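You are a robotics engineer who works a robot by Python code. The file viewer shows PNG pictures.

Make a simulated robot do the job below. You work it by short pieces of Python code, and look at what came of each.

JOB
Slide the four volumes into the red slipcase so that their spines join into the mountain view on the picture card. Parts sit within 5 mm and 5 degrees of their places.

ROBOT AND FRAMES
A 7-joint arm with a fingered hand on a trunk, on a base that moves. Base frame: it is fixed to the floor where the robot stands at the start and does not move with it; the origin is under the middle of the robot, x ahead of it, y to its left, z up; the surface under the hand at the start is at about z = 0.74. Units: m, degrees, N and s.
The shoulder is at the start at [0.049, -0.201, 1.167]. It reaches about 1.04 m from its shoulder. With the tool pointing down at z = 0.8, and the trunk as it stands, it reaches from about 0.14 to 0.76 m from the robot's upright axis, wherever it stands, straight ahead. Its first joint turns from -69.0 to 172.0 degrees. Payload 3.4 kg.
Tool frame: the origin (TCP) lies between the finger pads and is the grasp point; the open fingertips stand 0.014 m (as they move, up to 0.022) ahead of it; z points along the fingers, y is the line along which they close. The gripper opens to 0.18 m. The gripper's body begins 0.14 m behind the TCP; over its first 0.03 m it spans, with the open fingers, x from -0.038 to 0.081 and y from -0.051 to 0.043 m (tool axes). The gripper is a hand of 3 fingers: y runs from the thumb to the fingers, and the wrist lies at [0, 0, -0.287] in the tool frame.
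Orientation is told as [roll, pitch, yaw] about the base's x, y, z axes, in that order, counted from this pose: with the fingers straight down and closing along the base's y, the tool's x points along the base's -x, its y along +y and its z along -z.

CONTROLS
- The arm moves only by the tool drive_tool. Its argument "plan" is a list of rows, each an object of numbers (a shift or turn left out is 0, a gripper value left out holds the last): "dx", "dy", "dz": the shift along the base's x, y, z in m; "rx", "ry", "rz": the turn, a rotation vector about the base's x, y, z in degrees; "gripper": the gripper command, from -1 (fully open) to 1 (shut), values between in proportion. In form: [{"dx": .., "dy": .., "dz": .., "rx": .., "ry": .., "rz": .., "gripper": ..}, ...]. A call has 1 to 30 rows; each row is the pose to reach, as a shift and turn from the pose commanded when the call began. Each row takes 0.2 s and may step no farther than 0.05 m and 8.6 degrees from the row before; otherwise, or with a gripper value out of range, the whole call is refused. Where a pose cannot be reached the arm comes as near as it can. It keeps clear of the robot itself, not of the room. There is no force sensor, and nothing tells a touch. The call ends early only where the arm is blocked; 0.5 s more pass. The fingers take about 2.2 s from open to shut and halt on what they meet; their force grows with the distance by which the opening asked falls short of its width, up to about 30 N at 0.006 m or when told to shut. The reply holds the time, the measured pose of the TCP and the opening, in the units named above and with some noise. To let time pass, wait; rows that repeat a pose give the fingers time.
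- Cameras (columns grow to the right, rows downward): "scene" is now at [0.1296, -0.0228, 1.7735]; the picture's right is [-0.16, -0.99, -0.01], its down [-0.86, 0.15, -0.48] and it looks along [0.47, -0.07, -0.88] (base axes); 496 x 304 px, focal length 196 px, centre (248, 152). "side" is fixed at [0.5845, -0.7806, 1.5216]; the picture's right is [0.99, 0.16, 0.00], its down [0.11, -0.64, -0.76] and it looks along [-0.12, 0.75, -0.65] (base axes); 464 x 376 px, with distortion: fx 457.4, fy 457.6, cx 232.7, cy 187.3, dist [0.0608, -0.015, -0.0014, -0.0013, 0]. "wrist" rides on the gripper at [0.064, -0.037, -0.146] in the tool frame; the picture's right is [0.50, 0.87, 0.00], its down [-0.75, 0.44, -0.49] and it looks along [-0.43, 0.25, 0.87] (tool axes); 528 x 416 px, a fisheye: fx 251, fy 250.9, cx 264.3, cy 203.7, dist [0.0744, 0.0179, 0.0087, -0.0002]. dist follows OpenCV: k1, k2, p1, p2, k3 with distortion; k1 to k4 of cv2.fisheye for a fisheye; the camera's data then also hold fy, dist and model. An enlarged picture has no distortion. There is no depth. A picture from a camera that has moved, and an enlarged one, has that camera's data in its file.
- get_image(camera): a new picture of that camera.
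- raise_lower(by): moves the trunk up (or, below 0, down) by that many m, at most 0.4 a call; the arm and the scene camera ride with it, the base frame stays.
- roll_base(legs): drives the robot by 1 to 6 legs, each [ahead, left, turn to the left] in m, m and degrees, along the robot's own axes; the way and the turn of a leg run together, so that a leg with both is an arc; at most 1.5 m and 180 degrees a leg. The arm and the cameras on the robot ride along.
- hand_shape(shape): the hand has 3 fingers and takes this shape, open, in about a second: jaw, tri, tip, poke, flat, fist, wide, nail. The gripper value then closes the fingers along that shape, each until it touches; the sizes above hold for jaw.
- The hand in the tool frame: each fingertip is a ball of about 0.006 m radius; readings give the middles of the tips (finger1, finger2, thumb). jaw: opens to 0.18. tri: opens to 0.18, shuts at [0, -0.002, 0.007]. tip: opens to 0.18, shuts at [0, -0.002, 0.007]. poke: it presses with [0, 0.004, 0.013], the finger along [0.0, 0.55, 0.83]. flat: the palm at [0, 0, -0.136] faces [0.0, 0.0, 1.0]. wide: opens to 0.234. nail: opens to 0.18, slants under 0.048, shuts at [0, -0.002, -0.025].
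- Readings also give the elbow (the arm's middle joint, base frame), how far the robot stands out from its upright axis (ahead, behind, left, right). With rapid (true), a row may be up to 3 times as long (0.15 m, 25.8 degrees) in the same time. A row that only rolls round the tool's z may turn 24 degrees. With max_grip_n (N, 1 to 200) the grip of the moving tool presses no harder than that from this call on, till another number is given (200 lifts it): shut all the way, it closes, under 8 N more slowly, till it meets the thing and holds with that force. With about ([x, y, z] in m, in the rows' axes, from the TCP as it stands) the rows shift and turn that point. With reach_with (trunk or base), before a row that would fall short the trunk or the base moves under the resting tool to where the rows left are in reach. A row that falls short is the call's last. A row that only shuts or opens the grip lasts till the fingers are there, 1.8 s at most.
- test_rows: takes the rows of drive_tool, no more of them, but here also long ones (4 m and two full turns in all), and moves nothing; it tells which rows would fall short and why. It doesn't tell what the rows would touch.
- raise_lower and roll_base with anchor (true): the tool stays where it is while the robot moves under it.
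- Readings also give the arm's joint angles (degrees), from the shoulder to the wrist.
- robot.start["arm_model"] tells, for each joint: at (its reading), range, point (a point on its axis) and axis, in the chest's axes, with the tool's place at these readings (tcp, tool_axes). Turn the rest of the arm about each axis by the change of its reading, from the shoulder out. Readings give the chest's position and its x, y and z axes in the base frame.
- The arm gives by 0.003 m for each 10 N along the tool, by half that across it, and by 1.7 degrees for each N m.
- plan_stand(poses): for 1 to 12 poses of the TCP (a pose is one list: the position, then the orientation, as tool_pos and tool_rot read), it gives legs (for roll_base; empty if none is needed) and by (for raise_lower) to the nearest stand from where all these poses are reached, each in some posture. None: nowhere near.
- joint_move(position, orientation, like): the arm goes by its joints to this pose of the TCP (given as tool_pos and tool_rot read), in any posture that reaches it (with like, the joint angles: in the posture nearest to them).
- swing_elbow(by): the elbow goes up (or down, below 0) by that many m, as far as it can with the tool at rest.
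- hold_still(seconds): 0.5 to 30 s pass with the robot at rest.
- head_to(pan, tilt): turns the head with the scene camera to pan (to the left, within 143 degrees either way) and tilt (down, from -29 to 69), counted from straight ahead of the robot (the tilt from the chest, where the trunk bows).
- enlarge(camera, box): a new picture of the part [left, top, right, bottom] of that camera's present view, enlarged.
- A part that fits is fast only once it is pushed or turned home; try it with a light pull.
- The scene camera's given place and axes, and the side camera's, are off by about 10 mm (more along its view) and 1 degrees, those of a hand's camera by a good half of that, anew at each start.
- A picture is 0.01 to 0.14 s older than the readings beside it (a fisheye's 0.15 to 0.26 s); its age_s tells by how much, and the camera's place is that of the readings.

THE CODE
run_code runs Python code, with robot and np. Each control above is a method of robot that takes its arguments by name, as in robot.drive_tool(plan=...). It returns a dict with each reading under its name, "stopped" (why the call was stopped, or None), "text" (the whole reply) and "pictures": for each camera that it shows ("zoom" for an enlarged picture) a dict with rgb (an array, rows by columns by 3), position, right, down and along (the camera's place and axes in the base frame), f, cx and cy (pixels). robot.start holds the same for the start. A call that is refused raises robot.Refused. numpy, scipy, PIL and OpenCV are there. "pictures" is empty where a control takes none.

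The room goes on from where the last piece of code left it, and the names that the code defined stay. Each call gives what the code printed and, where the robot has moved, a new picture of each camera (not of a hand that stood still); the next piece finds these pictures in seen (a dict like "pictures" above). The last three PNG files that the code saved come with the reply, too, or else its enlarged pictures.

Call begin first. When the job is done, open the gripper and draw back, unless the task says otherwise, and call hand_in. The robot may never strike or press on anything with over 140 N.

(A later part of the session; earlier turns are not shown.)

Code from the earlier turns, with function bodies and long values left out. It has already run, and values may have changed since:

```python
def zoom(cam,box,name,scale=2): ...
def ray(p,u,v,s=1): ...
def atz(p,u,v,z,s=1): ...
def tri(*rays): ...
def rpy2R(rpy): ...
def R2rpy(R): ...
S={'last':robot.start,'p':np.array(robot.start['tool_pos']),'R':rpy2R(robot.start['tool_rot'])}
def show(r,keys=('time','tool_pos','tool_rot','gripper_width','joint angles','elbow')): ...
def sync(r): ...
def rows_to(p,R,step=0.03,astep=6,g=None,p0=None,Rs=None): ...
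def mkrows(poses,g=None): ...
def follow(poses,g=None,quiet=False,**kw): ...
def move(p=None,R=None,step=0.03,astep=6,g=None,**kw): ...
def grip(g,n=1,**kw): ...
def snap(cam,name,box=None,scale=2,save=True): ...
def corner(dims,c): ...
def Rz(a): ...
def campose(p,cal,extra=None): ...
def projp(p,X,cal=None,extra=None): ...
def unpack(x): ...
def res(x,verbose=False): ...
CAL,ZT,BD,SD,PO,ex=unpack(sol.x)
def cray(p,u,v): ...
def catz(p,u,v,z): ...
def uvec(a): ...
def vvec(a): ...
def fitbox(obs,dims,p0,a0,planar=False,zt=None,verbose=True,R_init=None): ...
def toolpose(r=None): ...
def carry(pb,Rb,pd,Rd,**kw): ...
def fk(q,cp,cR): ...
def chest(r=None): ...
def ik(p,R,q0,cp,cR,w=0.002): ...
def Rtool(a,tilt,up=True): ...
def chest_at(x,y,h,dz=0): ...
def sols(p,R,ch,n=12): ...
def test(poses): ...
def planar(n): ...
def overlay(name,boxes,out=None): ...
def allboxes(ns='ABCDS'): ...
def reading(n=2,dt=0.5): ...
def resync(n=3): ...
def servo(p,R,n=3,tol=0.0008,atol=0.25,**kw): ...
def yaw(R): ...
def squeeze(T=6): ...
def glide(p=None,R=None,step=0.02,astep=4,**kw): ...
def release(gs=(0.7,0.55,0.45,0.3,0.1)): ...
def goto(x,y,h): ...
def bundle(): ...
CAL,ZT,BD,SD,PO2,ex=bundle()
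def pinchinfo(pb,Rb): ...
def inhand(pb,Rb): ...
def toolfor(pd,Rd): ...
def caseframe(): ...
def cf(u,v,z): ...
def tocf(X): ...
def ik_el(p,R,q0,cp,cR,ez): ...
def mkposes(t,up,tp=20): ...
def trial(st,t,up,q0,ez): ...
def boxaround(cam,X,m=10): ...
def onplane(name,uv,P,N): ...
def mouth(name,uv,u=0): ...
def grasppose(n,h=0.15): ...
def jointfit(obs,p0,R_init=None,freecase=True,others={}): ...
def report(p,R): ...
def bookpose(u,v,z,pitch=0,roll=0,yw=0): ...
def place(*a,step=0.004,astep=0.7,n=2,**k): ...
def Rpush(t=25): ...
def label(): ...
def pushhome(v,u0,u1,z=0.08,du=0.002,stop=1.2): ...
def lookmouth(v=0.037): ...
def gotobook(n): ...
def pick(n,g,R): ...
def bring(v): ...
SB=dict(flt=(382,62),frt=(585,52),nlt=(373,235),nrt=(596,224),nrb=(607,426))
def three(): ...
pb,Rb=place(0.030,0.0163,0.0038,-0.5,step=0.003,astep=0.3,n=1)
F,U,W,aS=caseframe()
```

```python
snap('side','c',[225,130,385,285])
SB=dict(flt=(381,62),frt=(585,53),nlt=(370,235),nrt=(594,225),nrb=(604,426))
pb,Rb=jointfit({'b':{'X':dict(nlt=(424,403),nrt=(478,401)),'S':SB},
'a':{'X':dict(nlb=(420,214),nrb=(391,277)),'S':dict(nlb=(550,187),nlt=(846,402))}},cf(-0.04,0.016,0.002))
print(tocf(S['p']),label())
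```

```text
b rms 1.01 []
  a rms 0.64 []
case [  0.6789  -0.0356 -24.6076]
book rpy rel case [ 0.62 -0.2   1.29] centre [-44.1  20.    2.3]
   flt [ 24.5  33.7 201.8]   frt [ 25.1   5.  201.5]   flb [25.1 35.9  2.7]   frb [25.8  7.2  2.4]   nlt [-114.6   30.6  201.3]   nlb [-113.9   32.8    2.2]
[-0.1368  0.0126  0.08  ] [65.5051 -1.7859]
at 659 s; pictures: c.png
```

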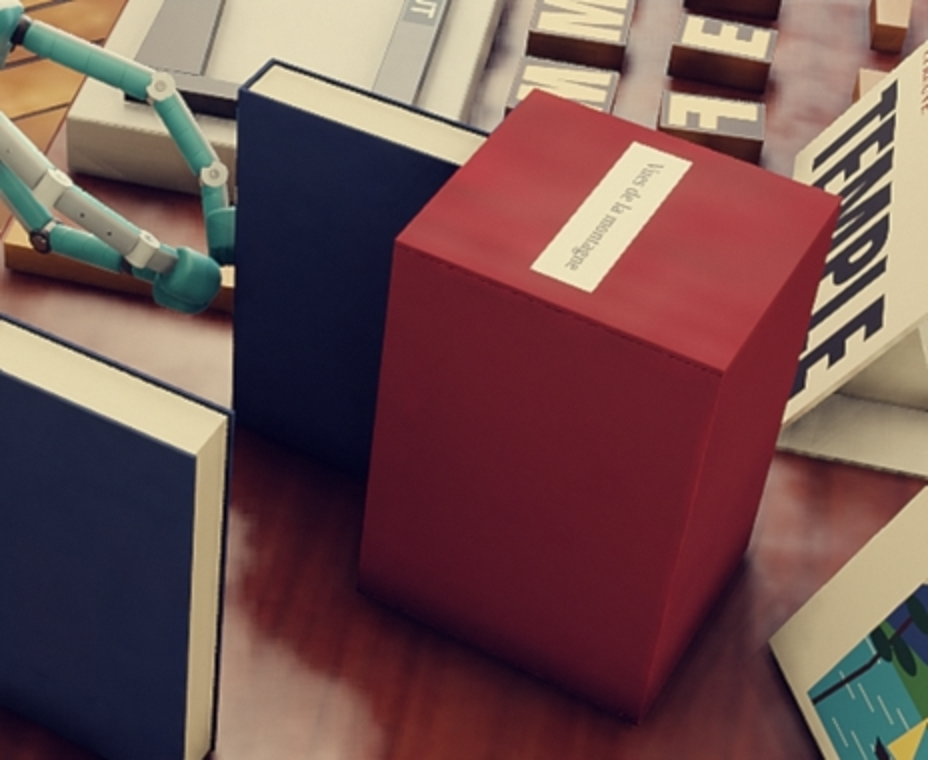

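```python
pb,Rb=jointfit({'b':{'X':dict(nlt=(424,403),nrt=(478,401)),'S':SB},
'c':{'X':dict(nrt=(238,89),nlt=(272,58)),'S':dict(nlt=(533,89),nrt=(395,239),frt=(723,372),flt=(840,197),nrb=(357,586),frb=(640,722))},
'a':{'X':dict(nlb=(420,214),nrb=(391,277)),'S':dict(nlb=(550,187),nlt=(846,402))}},cf(-0.04,0.016,0.002))
print(label())
r=servo(cf(-0.132,0.0165,0.08),Rpush(),step=0.003,n=1)
r=glide(cf(-0.08,0.0160,0.08),step=0.003);print(r['fingertips'],tocf(r['tool_pos']),label())
snap('scene','d',[205,135,265,200])
r=glide(cf(-0.027,0.0165,0.08),step=0.003);print(r['fingertips'],tocf(r['tool_pos']),label())
snap('wrist','a');snap('scene','b',[205,135,265,200])
```

```text
b rms 1.01 []
  c rms 1.33 [('Snrb', array([0.8, 3.2])), ('Sfrb', array([-2.8, -0.2]))]
  a rms 0.79 []
case [  0.6786  -0.036  -24.8466]
book rpy rel case [ 0.26 -0.82 -0.07] centre [-40.3  16.7   0.7]
   flt [ 26.4  30.2 200.8]   frt [ 26.4   1.4 200.7]   flb [29.3 31.   1.8]   frb [29.3  2.3  1.6]   nlt [-112.6   30.3  198.8]   nlb [-109.8   31.2   -0.2]
[65.5916 -1.3208]
time: 661.6 | tool_pos: [0.5033, 0.0631, 0.8205] | tool_rot: [64.8, 0.0, -114.8] | gripper_width: 0.0075 | joint angles: [73.0, 23.1, -104.5, 106.1, -2.4, -90.2, 106.9] | elbow: [0.108, -0.1463, 0.9944] | stopped: None
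time: 667.6 | tool_pos: [0.5521, 0.0402, 0.8199] | tool_rot: [64.8, 0.0, -114.8] | gripper_width: 0.0078 | joint angles: [75.0, 22.3, -103.7, 98.2, 0.0, -82.6, 106.0] | elbow: [0.1134, -0.143, 1.006] | stopped: None
[[0.0104, 0.0058, 0.007], [-0.0087, 0.0056, 0.0077], [0.0001, -0.0111, 0.0076]] [-0.0777  0.016   0.079 ] [65.9328 -1.358 ]
time: 673.3 | tool_pos: [0.5978, 0.0206, 0.8211] | tool_rot: [64.7, 0.0, -114.8] | gripper_width: 0.0084 | joint angles: [76.4, 20.6, -102.6, 89.4, 2.0, -75.2, 104.3] | elbow: [0.1233, -0.1352, 1.0123] | stopped: None
[[0.0096, 0.0048, 0.0067], [-0.0106, 0.0045, 0.0064], [0.0001, -0.0111, 0.0076]] [-0.028   0.0174  0.0802] [66.1703 -1.3006]
at 673 s; pictures: scene, wrist, side, d.png, a.png, b.png
```

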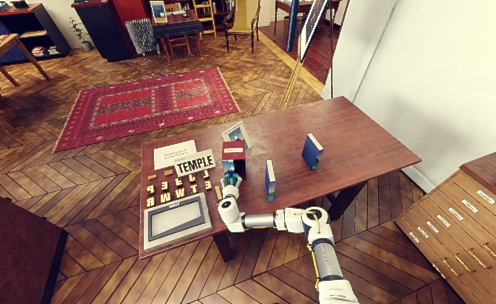

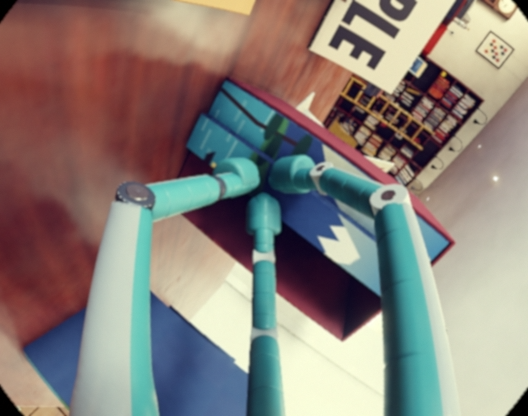

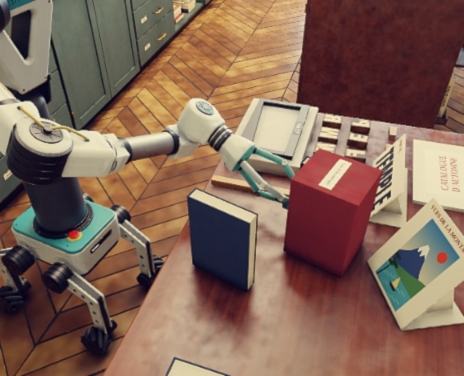

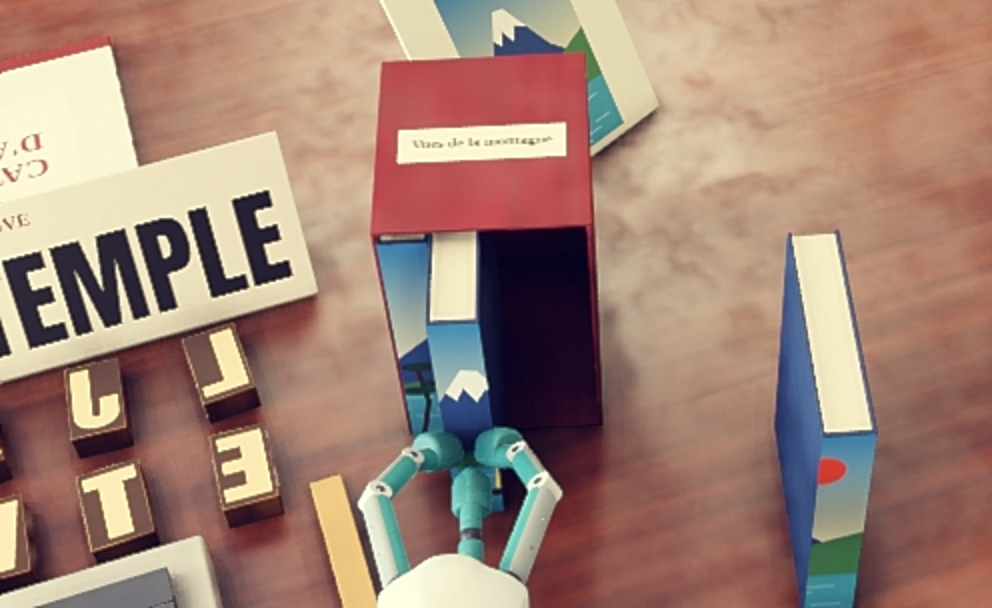

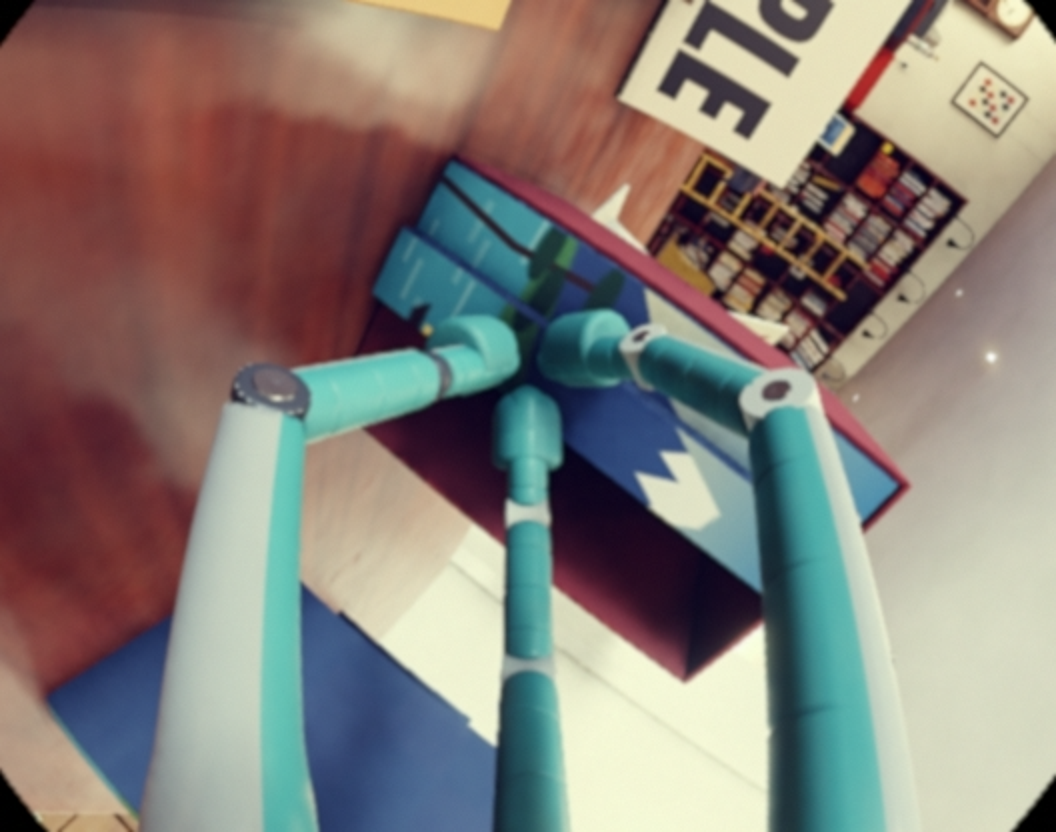

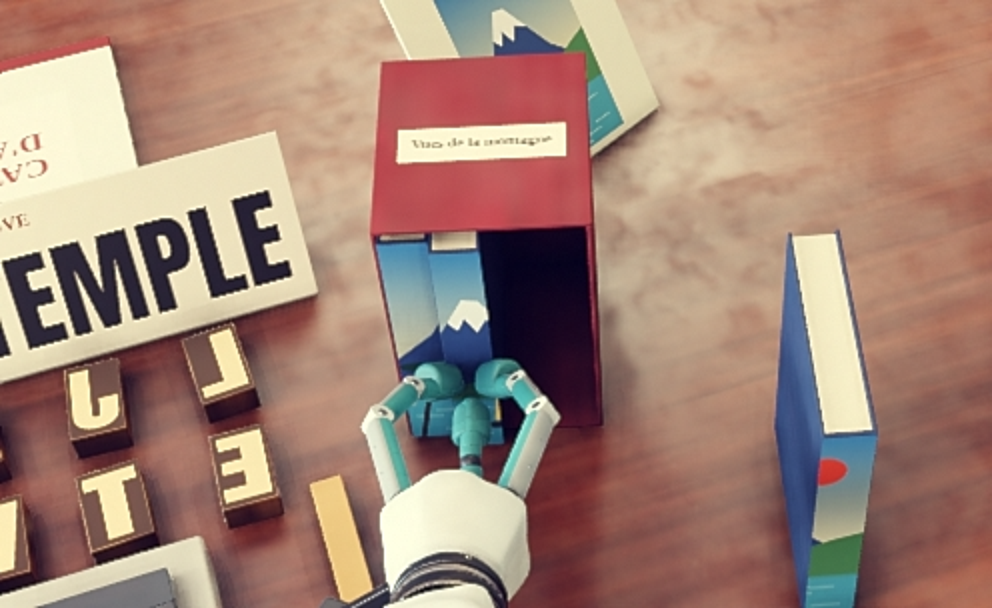

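```python
pushhome(0.0165,-0.027,-0.009,du=0.0015,stop=0.7)
lookmouth(0.02)
```

```text
label [66.1706 -1.2986]
-25.5 [-26.   17.   79.5] [ 0.03 -0.01]
-24.0 [-23.9  16.6  80.1] [ 0.07 -0.03]
-22.5 [-23.5  15.9  80.1] [ 0.08 -0.03]
-21.0 [-21.8  15.6  80.7] [ 0.11 -0.05]
-19.5 [-19.6  16.6  80.2] [ 0.16 -0.04]
-18.0 [-18.3  17.3  79.3] [ 0.24 -0.06]
-16.5 [-18.6  17.1  79.9] [ 0.66 -0.02]
-15.0 [-15.7  17.4  79.9] [3.6  0.18]
time: 682.8 | tool_pos: [0.5338, 0.0515, 0.8612] | tool_rot: [64.7, 0.0, -114.8] | gripper_width: 0.0082 | joint angles: [76.9, 23.0, -101.6, 104.7, 2.3, -88.0, 103.6] | elbow: [0.1152, -0.1486, 1.0202] | stopped: None
time: 687.3 | tool_pos: [0.5353, 0.0531, 0.8618] | tool_rot: [0.2, -64.9, -25.4] | gripper_width: 0.0082 | joint angles: [97.7, 18.1, -125.6, 107.2, 15.5, -84.2, 34.7] | elbow: [0.1506, -0.1299, 1.1377] | stopped: None
grip 0.1627 [[0.0758, 0.0443, 0.0073], [-0.0761, 0.0438, 0.0081], [-0.0003, -0.0865, 0.0061]] None
at 692 s; pictures: scene, wrist, side, a.png, b.png, c.png
```

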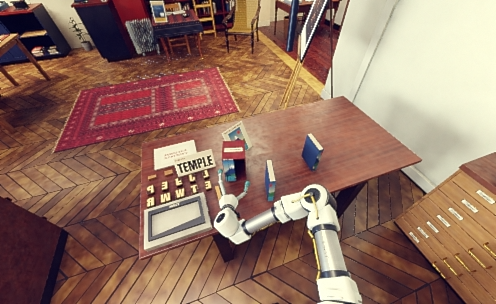

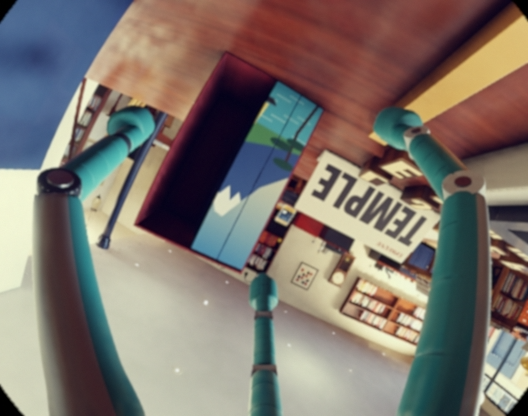

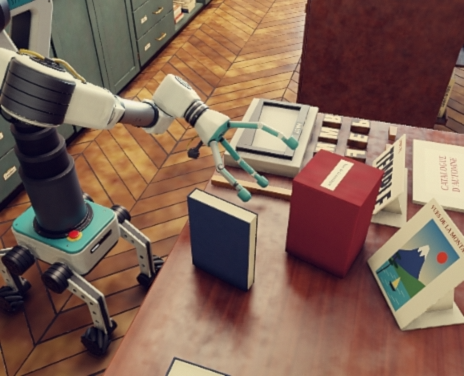

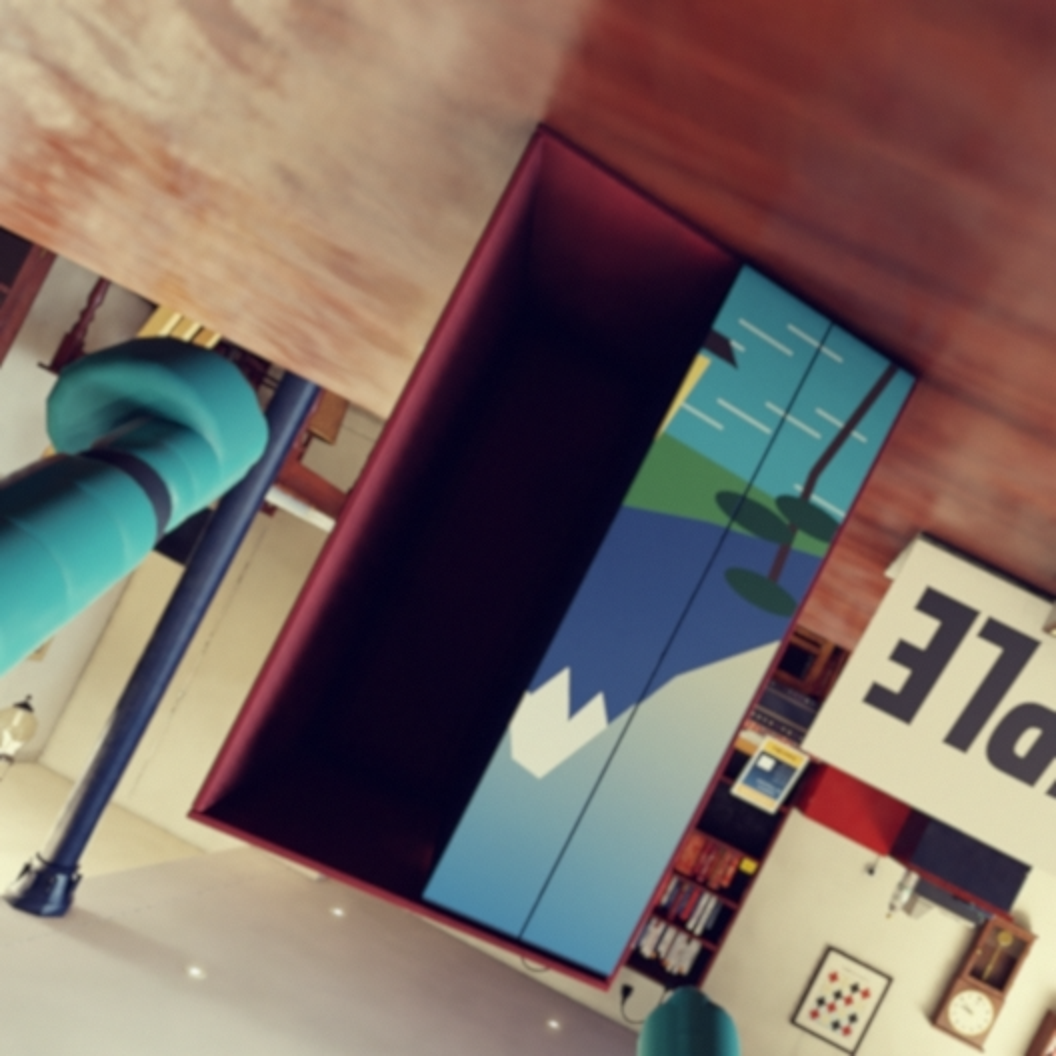

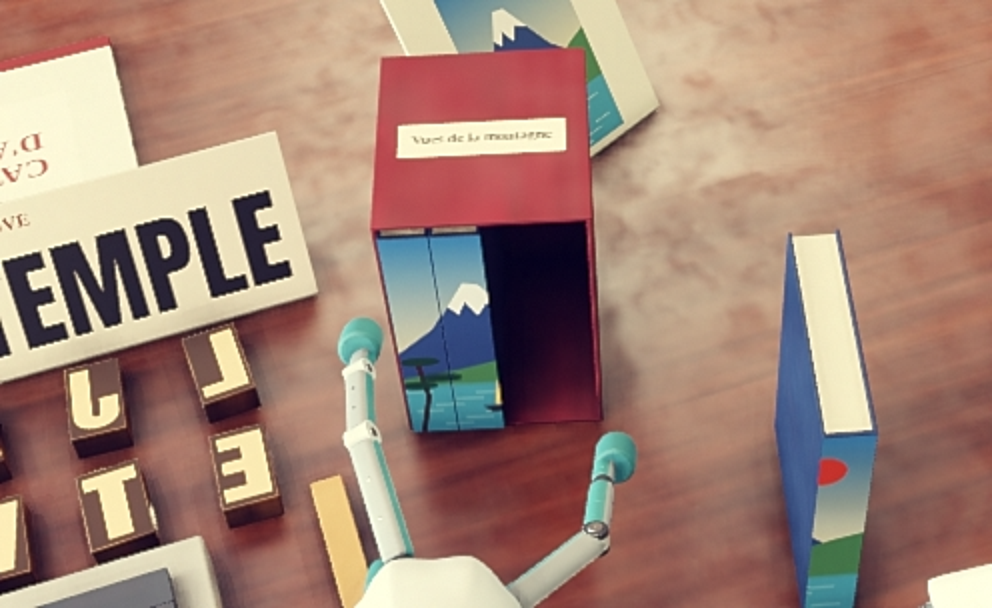

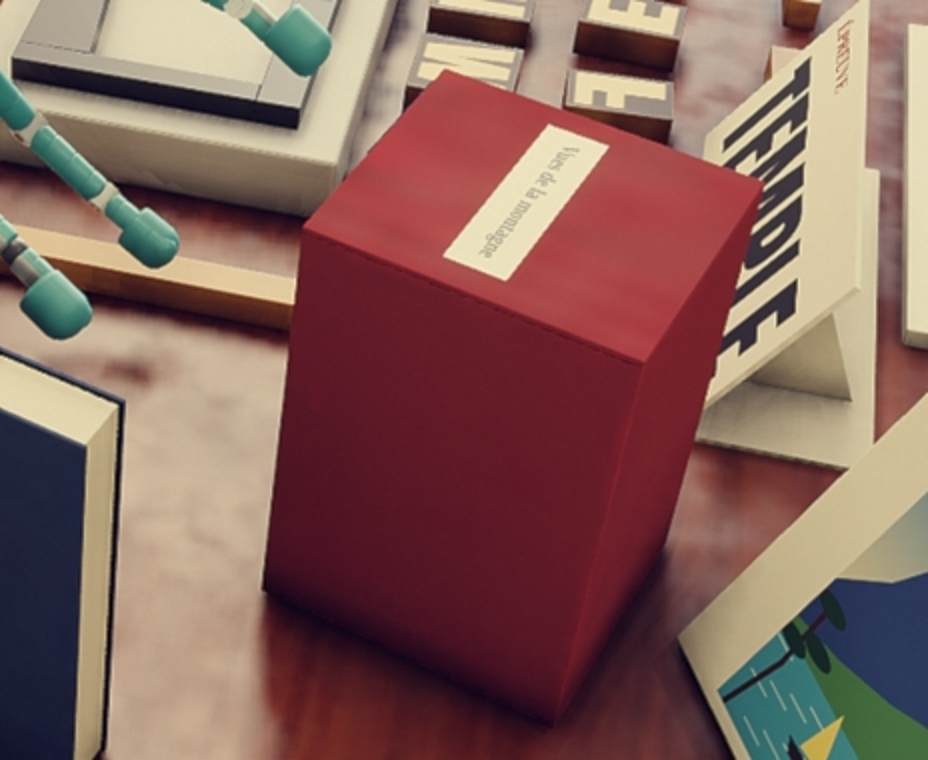

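```python
SB=dict(flt=(380,57),frt=(585,48),nlt=(370,229),nrt=(594,219),nrb=(604,420))
p2,R2=jointfit({'a':{'X':dict(nrb=(743,263),nlb=(832,320),nrt=(422,898),nlt=(519,938)),'S':dict(nrb=(541,123),nrt=(187,816),nlt=(610,993),nlb=(920,376))},
'b':{'X':dict(nlt=(429,235),nrt=(480,233),nlb=(459,430),nrb=(505,428)),'S':SB},
'c':{'S':dict(nlt=(445,69),nrt=(302,226),frt=(644,364),flt=(763,184),nrb=(262,589),frb=(556,725))}},cf(0.068,0.017,0.003))
for uv in ((743,263),(422,898)): print(mouth('a',uv,-0.005)*1000)
for uv in ((543,138),(205,812)): print(mouth('a',uv,0)*1000)
aS=PO['S'][2];Rc_=Rtool(aS,25,False)
r=grip(0.2)
gD,RD=gotobook('D')
p=snap('wrist','a');overlay('a',allboxes('DB'))
```

```text
a rms 1.14 []
  b rms 1.08 []
  c rms 1.48 [('Sfrb', array([-2.6,  0.9]))]
case [  0.681   -0.0376 -24.6763]
book rpy rel case [-0.13  0.42  0.68] centre [65.  16.3  2.6]
   flt [135.8  32.  201.1]   frt [136.2   3.2 201.2]   flb [134.4  31.5   2. ]   frb [134.7   2.8   2.1]   nlt [ -3.2  30.4 202.1]   nlb [-4.7 29.9  3.1]
[-5.      0.8367  5.0387]
[ -5.       1.5493 203.0146]
[ -0.     -60.5151   4.5854]
[  0.     -59.4457 205.8877]
grip 0.0719 [[0.0374, 0.021, 0.0067], [-0.037, 0.0216, 0.0077], [-0.0004, -0.0418, 0.0064]] None
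every row is in reach
fingertips at the last pose, as now bent (base frame): [[0.513, -0.453, 1.085], [0.544, -0.458, 1.152], [0.519, -0.518, 1.119]]
time: 696.7 | tool_pos: [0.4907, 0.05, 1.0695] | tool_rot: [0.4, -64.8, -24.9] | gripper_width: 0.0724 | joint angles: [117.7, 26.3, -112.3, 125.0, 35.8, -90.8, 23.3] | elbow: [0.1084, -0.1703, 1.2599] | stopped: None
time: 703.4 | tool_pos: [0.4606, -0.4646, 1.0705] | tool_rot: [0.4, -65.0, -9.5] | gripper_width: 0.0724 | joint angles: [131.5, 72.0, -126.2, 91.2, 81.0, -22.3, -69.4] | elbow: [-0.1517, -0.3142, 1.1991] | stopped: None
time: 705.0 | tool_pos: [0.4005, -0.455, 1.0122] | tool_rot: [0.5, -65.0, -9.6] | gripper_width: 0.0724 | joint angles: [127.8, 83.2, -126.1, 101.7, 66.8, -20.2, -62.4] | elbow: [-0.2161, -0.3165, 1.1505] | stopped: None
time: 711.8 | tool_pos: [0.4061, -0.4558, 0.8925] | tool_rot: [-0.4, -65.1, -9.1] | gripper_width: 0.0724 | joint angles: [82.3, 80.4, -97.6, 92.0, 22.0, -5.0, -24.1] | elbow: [-0.1952, -0.3177, 1.1008] | stopped: None
at 712 s; pictures: scene, wrist, side, a.png
```

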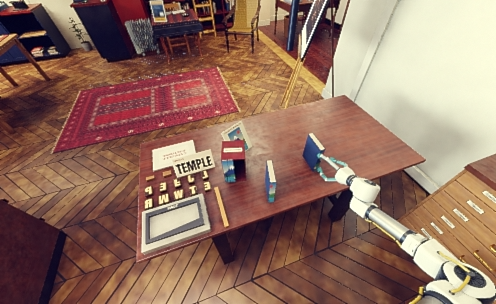

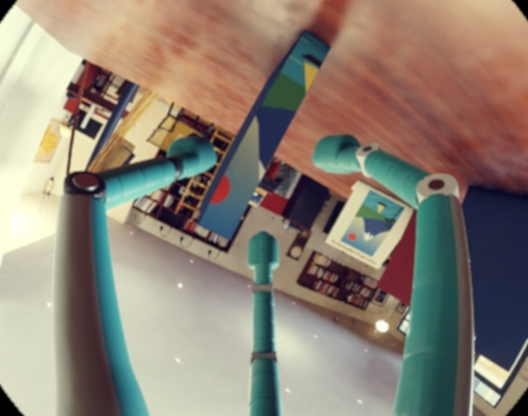

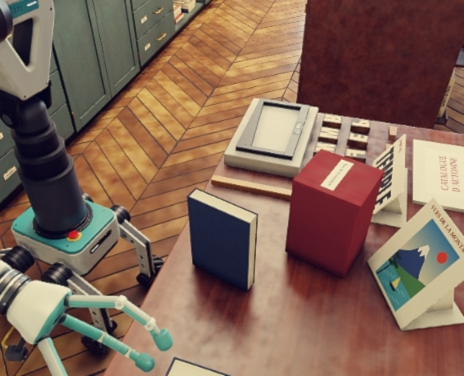

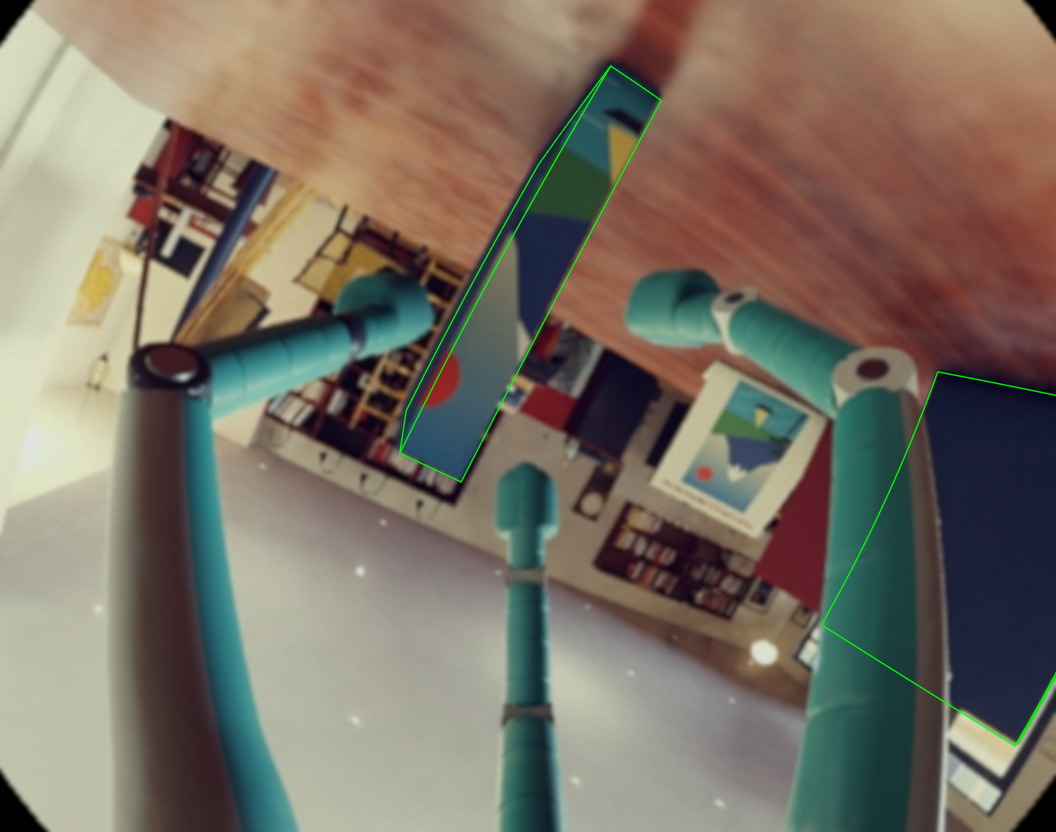

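```python
PO['D']=np.array([0.5225,-0.485,-10.0]);gD,RD=grasppose('D')
pick('D',gD,RD)
```

```text
time: 716.4 | tool_pos: [0.5212, -0.4745, 0.8931] | tool_rot: [0.0, -65.2, -9.6] | gripper_width: 0.0724 | joint angles: [95.1, 62.4, -113.1, 71.5, 33.7, -0.7, -26.5] | elbow: [-0.072, -0.3063, 1.1114] | stopped: None
time: 719.6 | tool_pos: [0.5189, -0.4745, 0.8924] | tool_rot: [0.2, -65.0, -10.2] | gripper_width: 0.0724 | joint angles: [94.2, 62.7, -111.8, 71.9, 33.2, -1.5, -26.5] | elbow: [-0.0743, -0.3058, 1.1087] | stopped: None
grip 0.0495 [[0.0268, 0.0149, 0.0074], [-0.0272, 0.0159, 0.0081], [-0.0006, -0.0319, 0.0069]] None
grip 0.0318 [[0.0161, 0.0091, 0.0082], [-0.01, 0.0077, 0.0099], [0.0004, -0.0322, 0.0085]] None
0.032 [[0.0049, 0.0055, 0.0036], [-0.0032, 0.0051, 0.0048], [-0.0007, -0.0309, 0.0061]]
0.0327 [[0.005, 0.0042, 0.0038], [-0.0026, 0.0033, 0.0047], [0.0002, -0.0319, 0.0073]]
0.0332 [[0.005, 0.0042, 0.0038], [-0.0026, 0.0033, 0.0047], [0.0002, -0.0319, 0.0073]]
time: 730.6 | tool_pos: [0.5204, -0.4755, 0.9076] | tool_rot: [0.1, -64.8, -10.4] | gripper_width: 0.0335 | joint angles: [99.9, 62.8, -117.8, 73.0, 34.7, -1.4, -25.5] | elbow: [-0.075, -0.3071, 1.1241] | stopped: None
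[[0.0112, 0.0013, 0.0052], [0.003, 0.003, 0.0045], [-0.0008, -0.0321, 0.0055]]
time: 734.6 | tool_pos: [0.5208, -0.4752, 0.9081] | tool_rot: [0.1, -64.8, -10.4] | gripper_width: 0.0332 | joint angles: [99.9, 62.7, -117.9, 73.0, 34.7, -1.4, -25.4] | elbow: [-0.075, -0.3071, 1.1241] | stopped: None
[[0.0097, 0.0015, 0.005], [0.002, 0.0043, 0.0048], [-0.0008, -0.0321, 0.0055]]
at 735 s; pictures: scene, wrist, side, a.png, b.png, c.png
```

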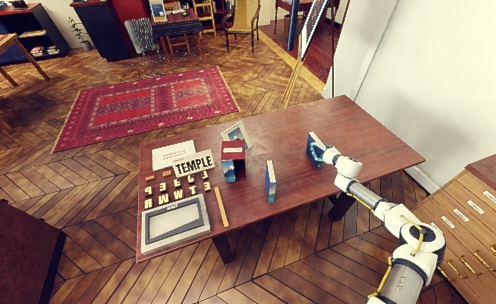

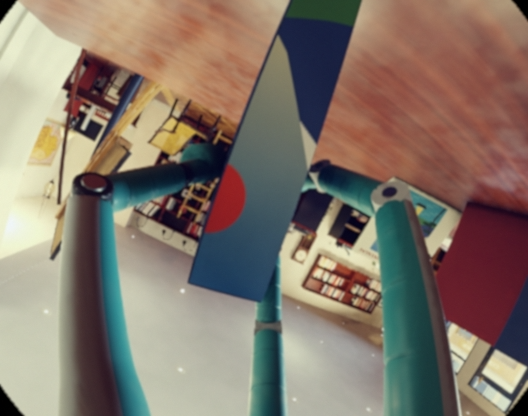

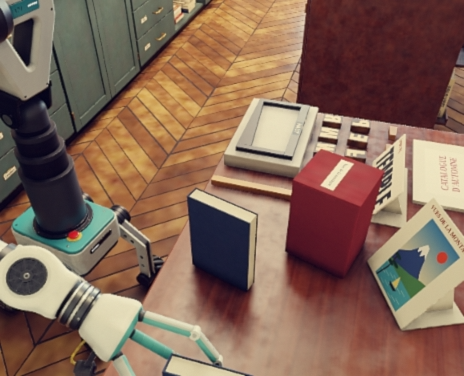

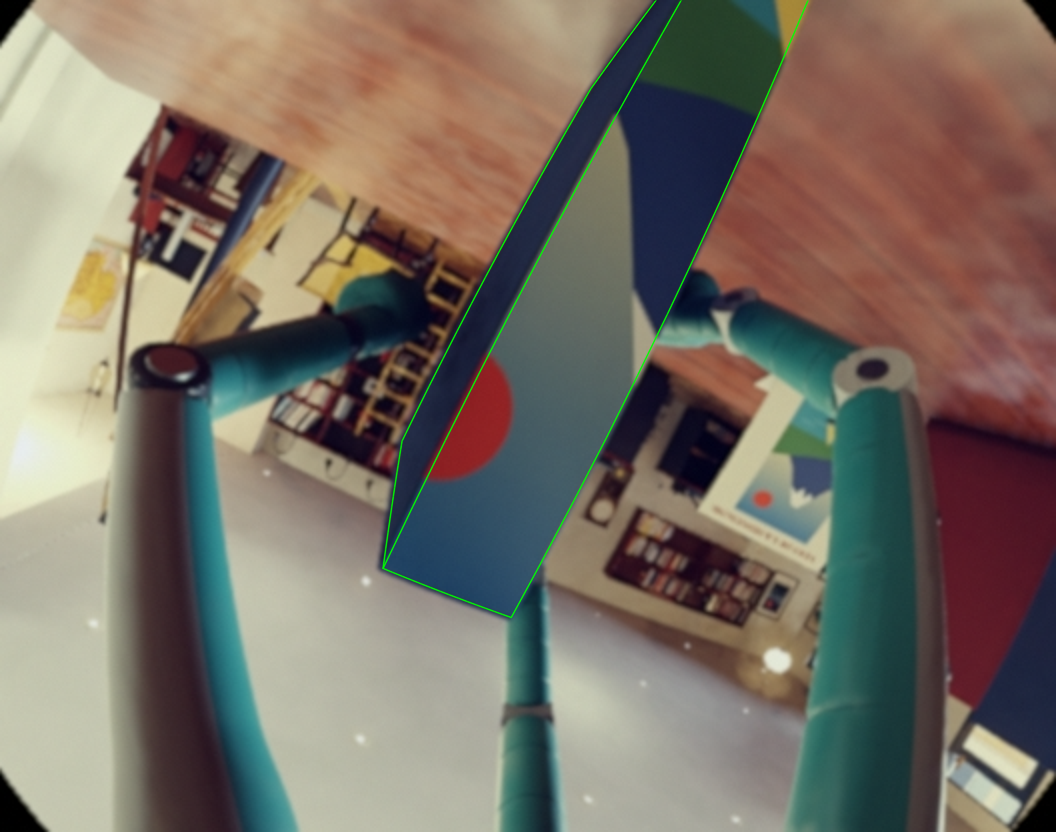

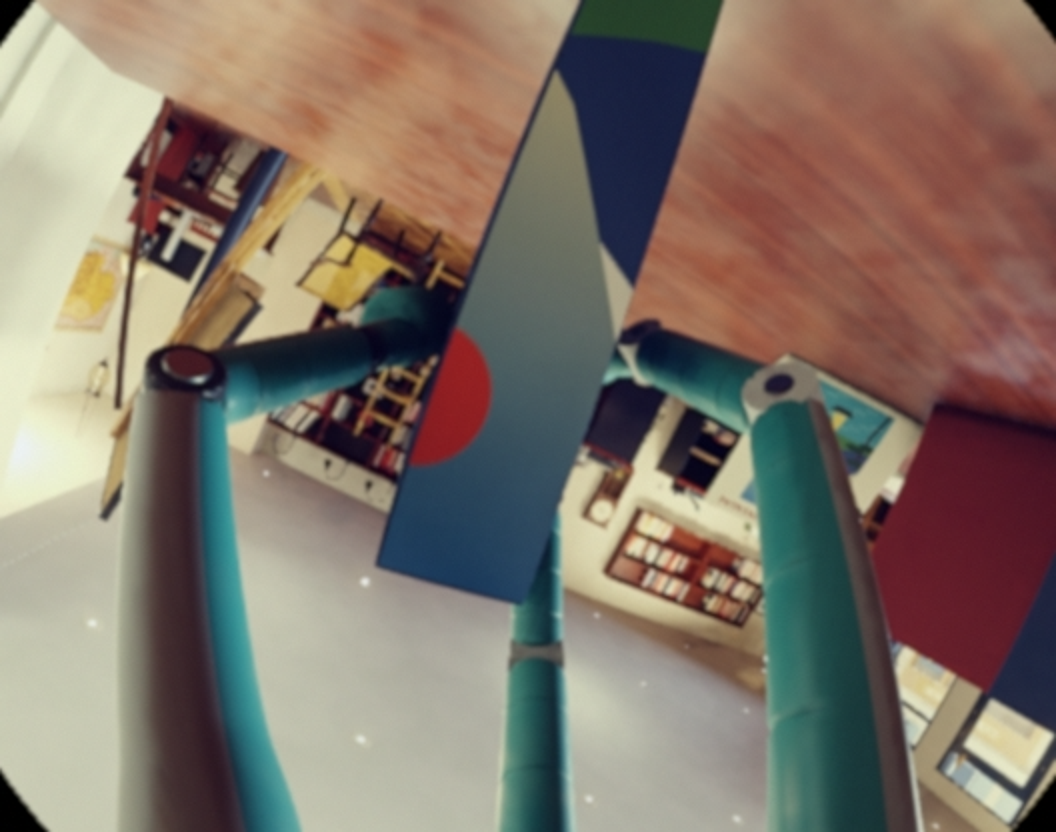

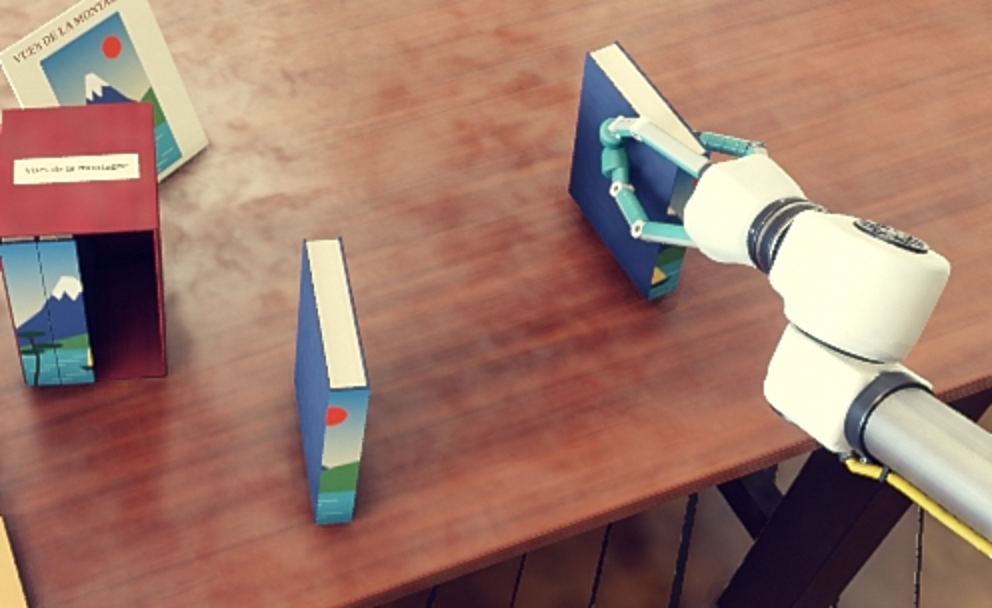

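```python
bring(-0.012)
```

```text
every row is in reach
fingertips at the last pose, as now bent (base frame): [[0.511, 0.043, 0.909], [0.515, 0.043, 0.916], [0.501, 0.009, 0.918]]
time: 739.2 | tool_pos: [0.5203, -0.4748, 1.1244] | tool_rot: [-0.6, -65.0, -9.9] | gripper_width: 0.0333 | joint angles: [126.3, 59.2, -129.1, 57.6, -40.4, 25.2, 55.7] | elbow: [-0.0736, -0.2937, 1.2316] | stopped: None
[[0.0068, 0.0033, 0.0057], [-0.0015, 0.0034, 0.0051], [0.0, -0.0316, 0.0045]]
time: 746.2 | tool_pos: [0.5095, 0.0403, 1.1243] | tool_rot: [-0.1, -64.9, -25.0] | gripper_width: 0.0328 | joint angles: [117.0, 25.6, -87.3, 105.1, -135.1, 91.9, 174.0] | elbow: [0.1107, -0.1632, 1.2625] | stopped: None
[[0.0068, 0.0033, 0.0057], [-0.0013, 0.0034, 0.005], [0.0, -0.0316, 0.0045]]
time: 750.4 | tool_pos: [0.5106, 0.0418, 0.9215] | tool_rot: [-0.6, -64.2, -24.1] | gripper_width: 0.0328 | joint angles: [84.5, 26.6, -80.4, 110.7, -164.0, 93.6, 172.9] | elbow: [0.1198, -0.1718, 1.0658] | stopped: None
[[0.0068, 0.0033, 0.0057], [-0.0013, 0.0034, 0.005], [0.0, -0.0316, 0.0045]]
[[0.0068, 0.0033, 0.0057], [-0.0013, 0.0034, 0.005], [0.0, -0.0316, 0.0045]] [-0.249, 0.294]
at 755 s; pictures: scene, wrist, side, a.png, b.png, c.png
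```

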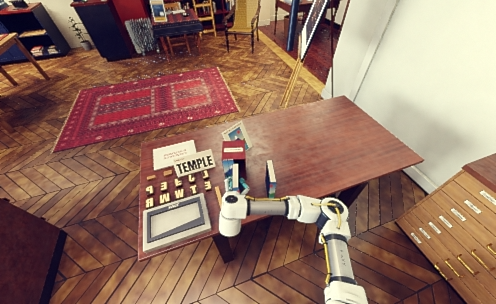

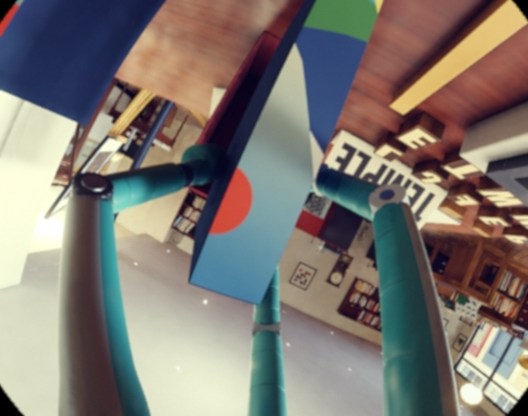

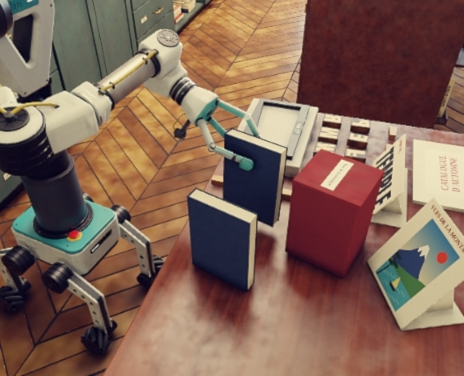

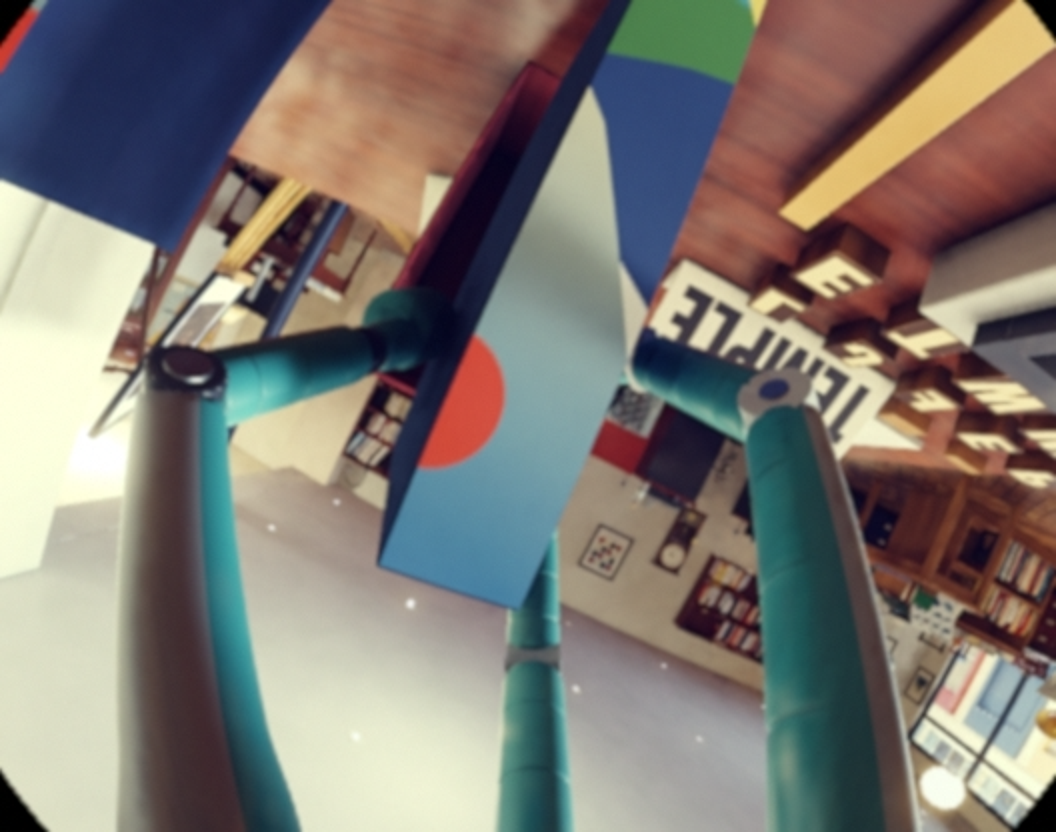

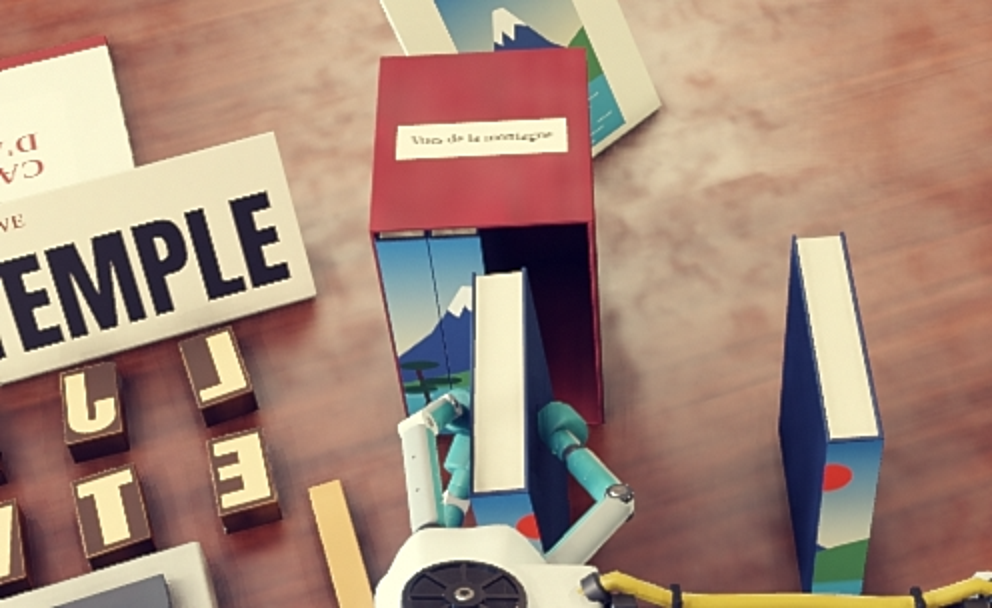

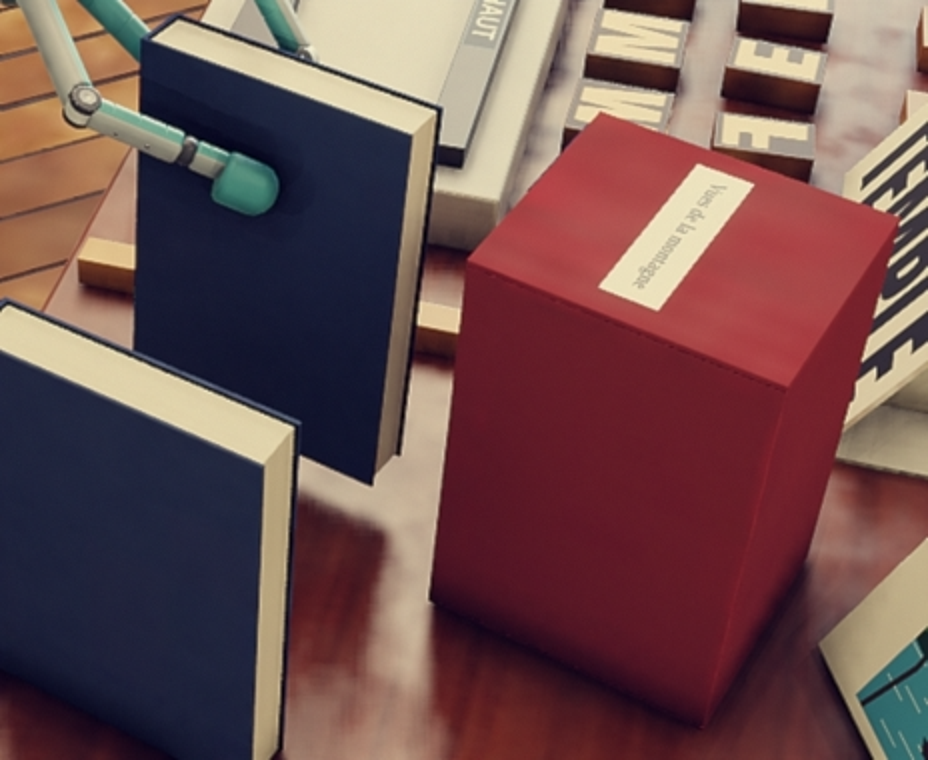

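```python
SB=dict(flt=(379,57),frt=(586,48),nlt=(369,231),nrt=(595,220),nrb=(605,423))
pb,Rb=jointfit({'b':{'X':dict(flt=(471,272),frt=(526,267),nlt=(471,495),nrt=(529,491)),'S':SB},
'c':{'X':dict(nrt=(140,41),nlt=(176,14),flt=(442,107),frt=(412,135),frb=(372,486),flb=(400,455)),'S':dict(nlt=(601,111),nrt=(467,259),frt=(789,388),flt=(898,215),nrb=(430,600),frb=(704,727))},
'a':{'X':dict(nrt=(377,565),nlt=(517,610)),'S':dict(nrb=(528,60))}},cf(-0.11,-0.02,0.03))
pinchinfo(pb,Rb);inhand(pb,Rb)
for yw in (0,8,-8):
    print(yw);test([toolfor(*bookpose(-0.05,-0.014,0.01,yw=yw)),toolfor(*bookpose(-0.05,-0.014,-0.002,yw=yw))])
    q,e=ik(*toolfor(*bookpose(-0.05,-0.014,-0.002,yw=yw)),np.array(S['last']['joint angles']),*chest());print(q.round(0),e)
```

```text
b rms 0.92 []
  c rms 1.05 [('Sfrt', array([-1.2, -2.7]))]
  a rms 0.55 []
case [  0.6821  -0.0381 -24.4831]
book rpy rel case [-4.16 -0.65  0.15] centre [-116.6  -25.3   27.7]
   flt [-49.4   3.6 226. ]   frt [-49.3 -25.1 228.1]   flb [-47.1 -10.8  27.4]   frb [-47.  -39.5  29.5]   nlt [-188.4    3.3  224.4]   nlb [-186.1  -11.2   25.9]
tips in book frame (rel. centre) [[ 0.0002  0.0196  0.0466]
 [ 0.0032  0.0192  0.0541]
 [ 0.002  -0.0157  0.0508]]
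lowest 0.025875594168840554
0
would fall short: row 1, 2 (row 1: joint 5, 7 at its end (1 is at the shoulder); short by 0.017 m and 4.0 degrees; another posture of the arm reaches the last pose; with reach_with the robot looks for a place from which the rows are in reach)
fingertips at the last pose, as now bent (base frame): [[0.512, 0.045, 0.884], [0.515, 0.043, 0.891], [0.499, 0.011, 0.888]]
[  79.   29.  -76.  111. -164.   89.  172.] 1.3453422370752468
8
every row is in reach
fingertips at the last pose, as now bent (base frame): [[0.506, 0.037, 0.884], [0.509, 0.035, 0.891], [0.498, 0.002, 0.888]]
[  80.   36.  -79.  115. -164.   79.  172.] 0.03257490016777455
-8
would fall short: row 1, 2 (row 1: joint 5, 7 at its end (1 is at the shoulder); short by 0.02 m and 10.0 degrees; another posture of the arm reaches the last pose; with reach_with the robot looks for a place from which the rows are in reach)
fingertips at the last pose, as now bent (base frame): [[0.519, 0.052, 0.884], [0.521, 0.05, 0.891], [0.502, 0.021, 0.888]]
[  79.   23.  -74.  105. -164.   97.  172.] 2.8317317654718708
at 755 s; pictures: scene, wrist, side
```

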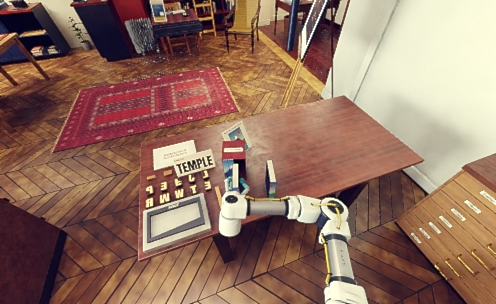

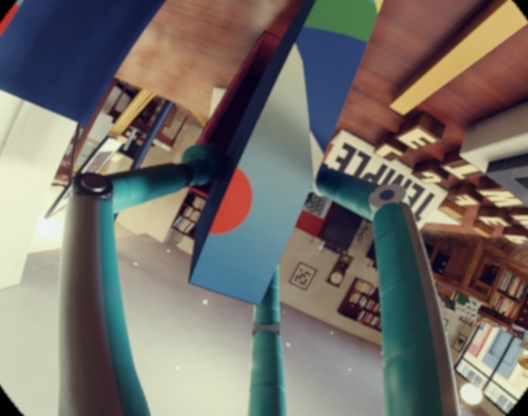

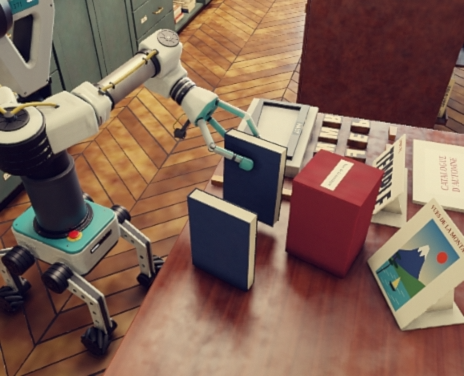

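```python
test([toolfor(*bookpose(-0.045,0.0,0.028,yw=13)),toolfor(*bookpose(-0.045,0.0,-0.002,yw=13))])
pb,Rb=place(-0.045,0.0,0.028,yw=13,step=0.005,astep=1.5,n=1)
pb,Rb=place(-0.045,0.0,0.005,yw=13,n=1)
snap('wrist','a')
```

```text
every row is in reach
fingertips at the last pose, as now bent (base frame): [[0.513, 0.042, 0.884], [0.516, 0.04, 0.891], [0.508, 0.006, 0.888]]
time: 761.9 | tool_pos: [0.512, 0.0387, 0.9231] | tool_rot: [8.5, -63.3, -19.0] | gripper_width: 0.0333 | joint angles: [80.6, 36.9, -75.3, 114.8, -159.7, 75.0, 165.1] | elbow: [0.0666, -0.2201, 1.0568] | stopped: None
[[0.0068, 0.0033, 0.0057], [-0.0013, 0.0034, 0.005], [0.0, -0.0316, 0.0045]]
book rpy rel case [-0.08 -0.02 13.39] centre [-112.   -15.7   27.7]
   flt [-47.9  14.7 226.8]   frt [-41.2 -13.3 226.8]   flb [-47.7  14.4  27.7]   frb [-41.1 -13.6  27.7]   nlt [-183.2  -17.5  226.7]   nlb [-183.   -17.8   27.6]
time: 768.0 | tool_pos: [0.5122, 0.0388, 0.8998] | tool_rot: [9.0, -63.3, -19.9] | gripper_width: 0.0333 | joint angles: [75.8, 36.4, -72.8, 114.4, -163.0, 74.8, 164.0] | elbow: [0.0606, -0.2147, 1.0291] | stopped: None
[[0.0068, 0.0033, 0.0057], [-0.0013, 0.0034, 0.005], [0.0, -0.0316, 0.0045]]
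book rpy rel case [ 0.14 -0.02 12.91] centre [-112.1  -15.     4.4]
   flt [-47.5  14.  203.6]   frt [-41.1 -14.  203.5]   flb [-47.5  14.5   4.5]   frb [-41.1 -13.5   4.4]   nlt [-183.1  -17.   203.5]   nlb [-183.1  -16.5    4.4]
at 768 s; pictures: scene, wrist, side, a.png
```

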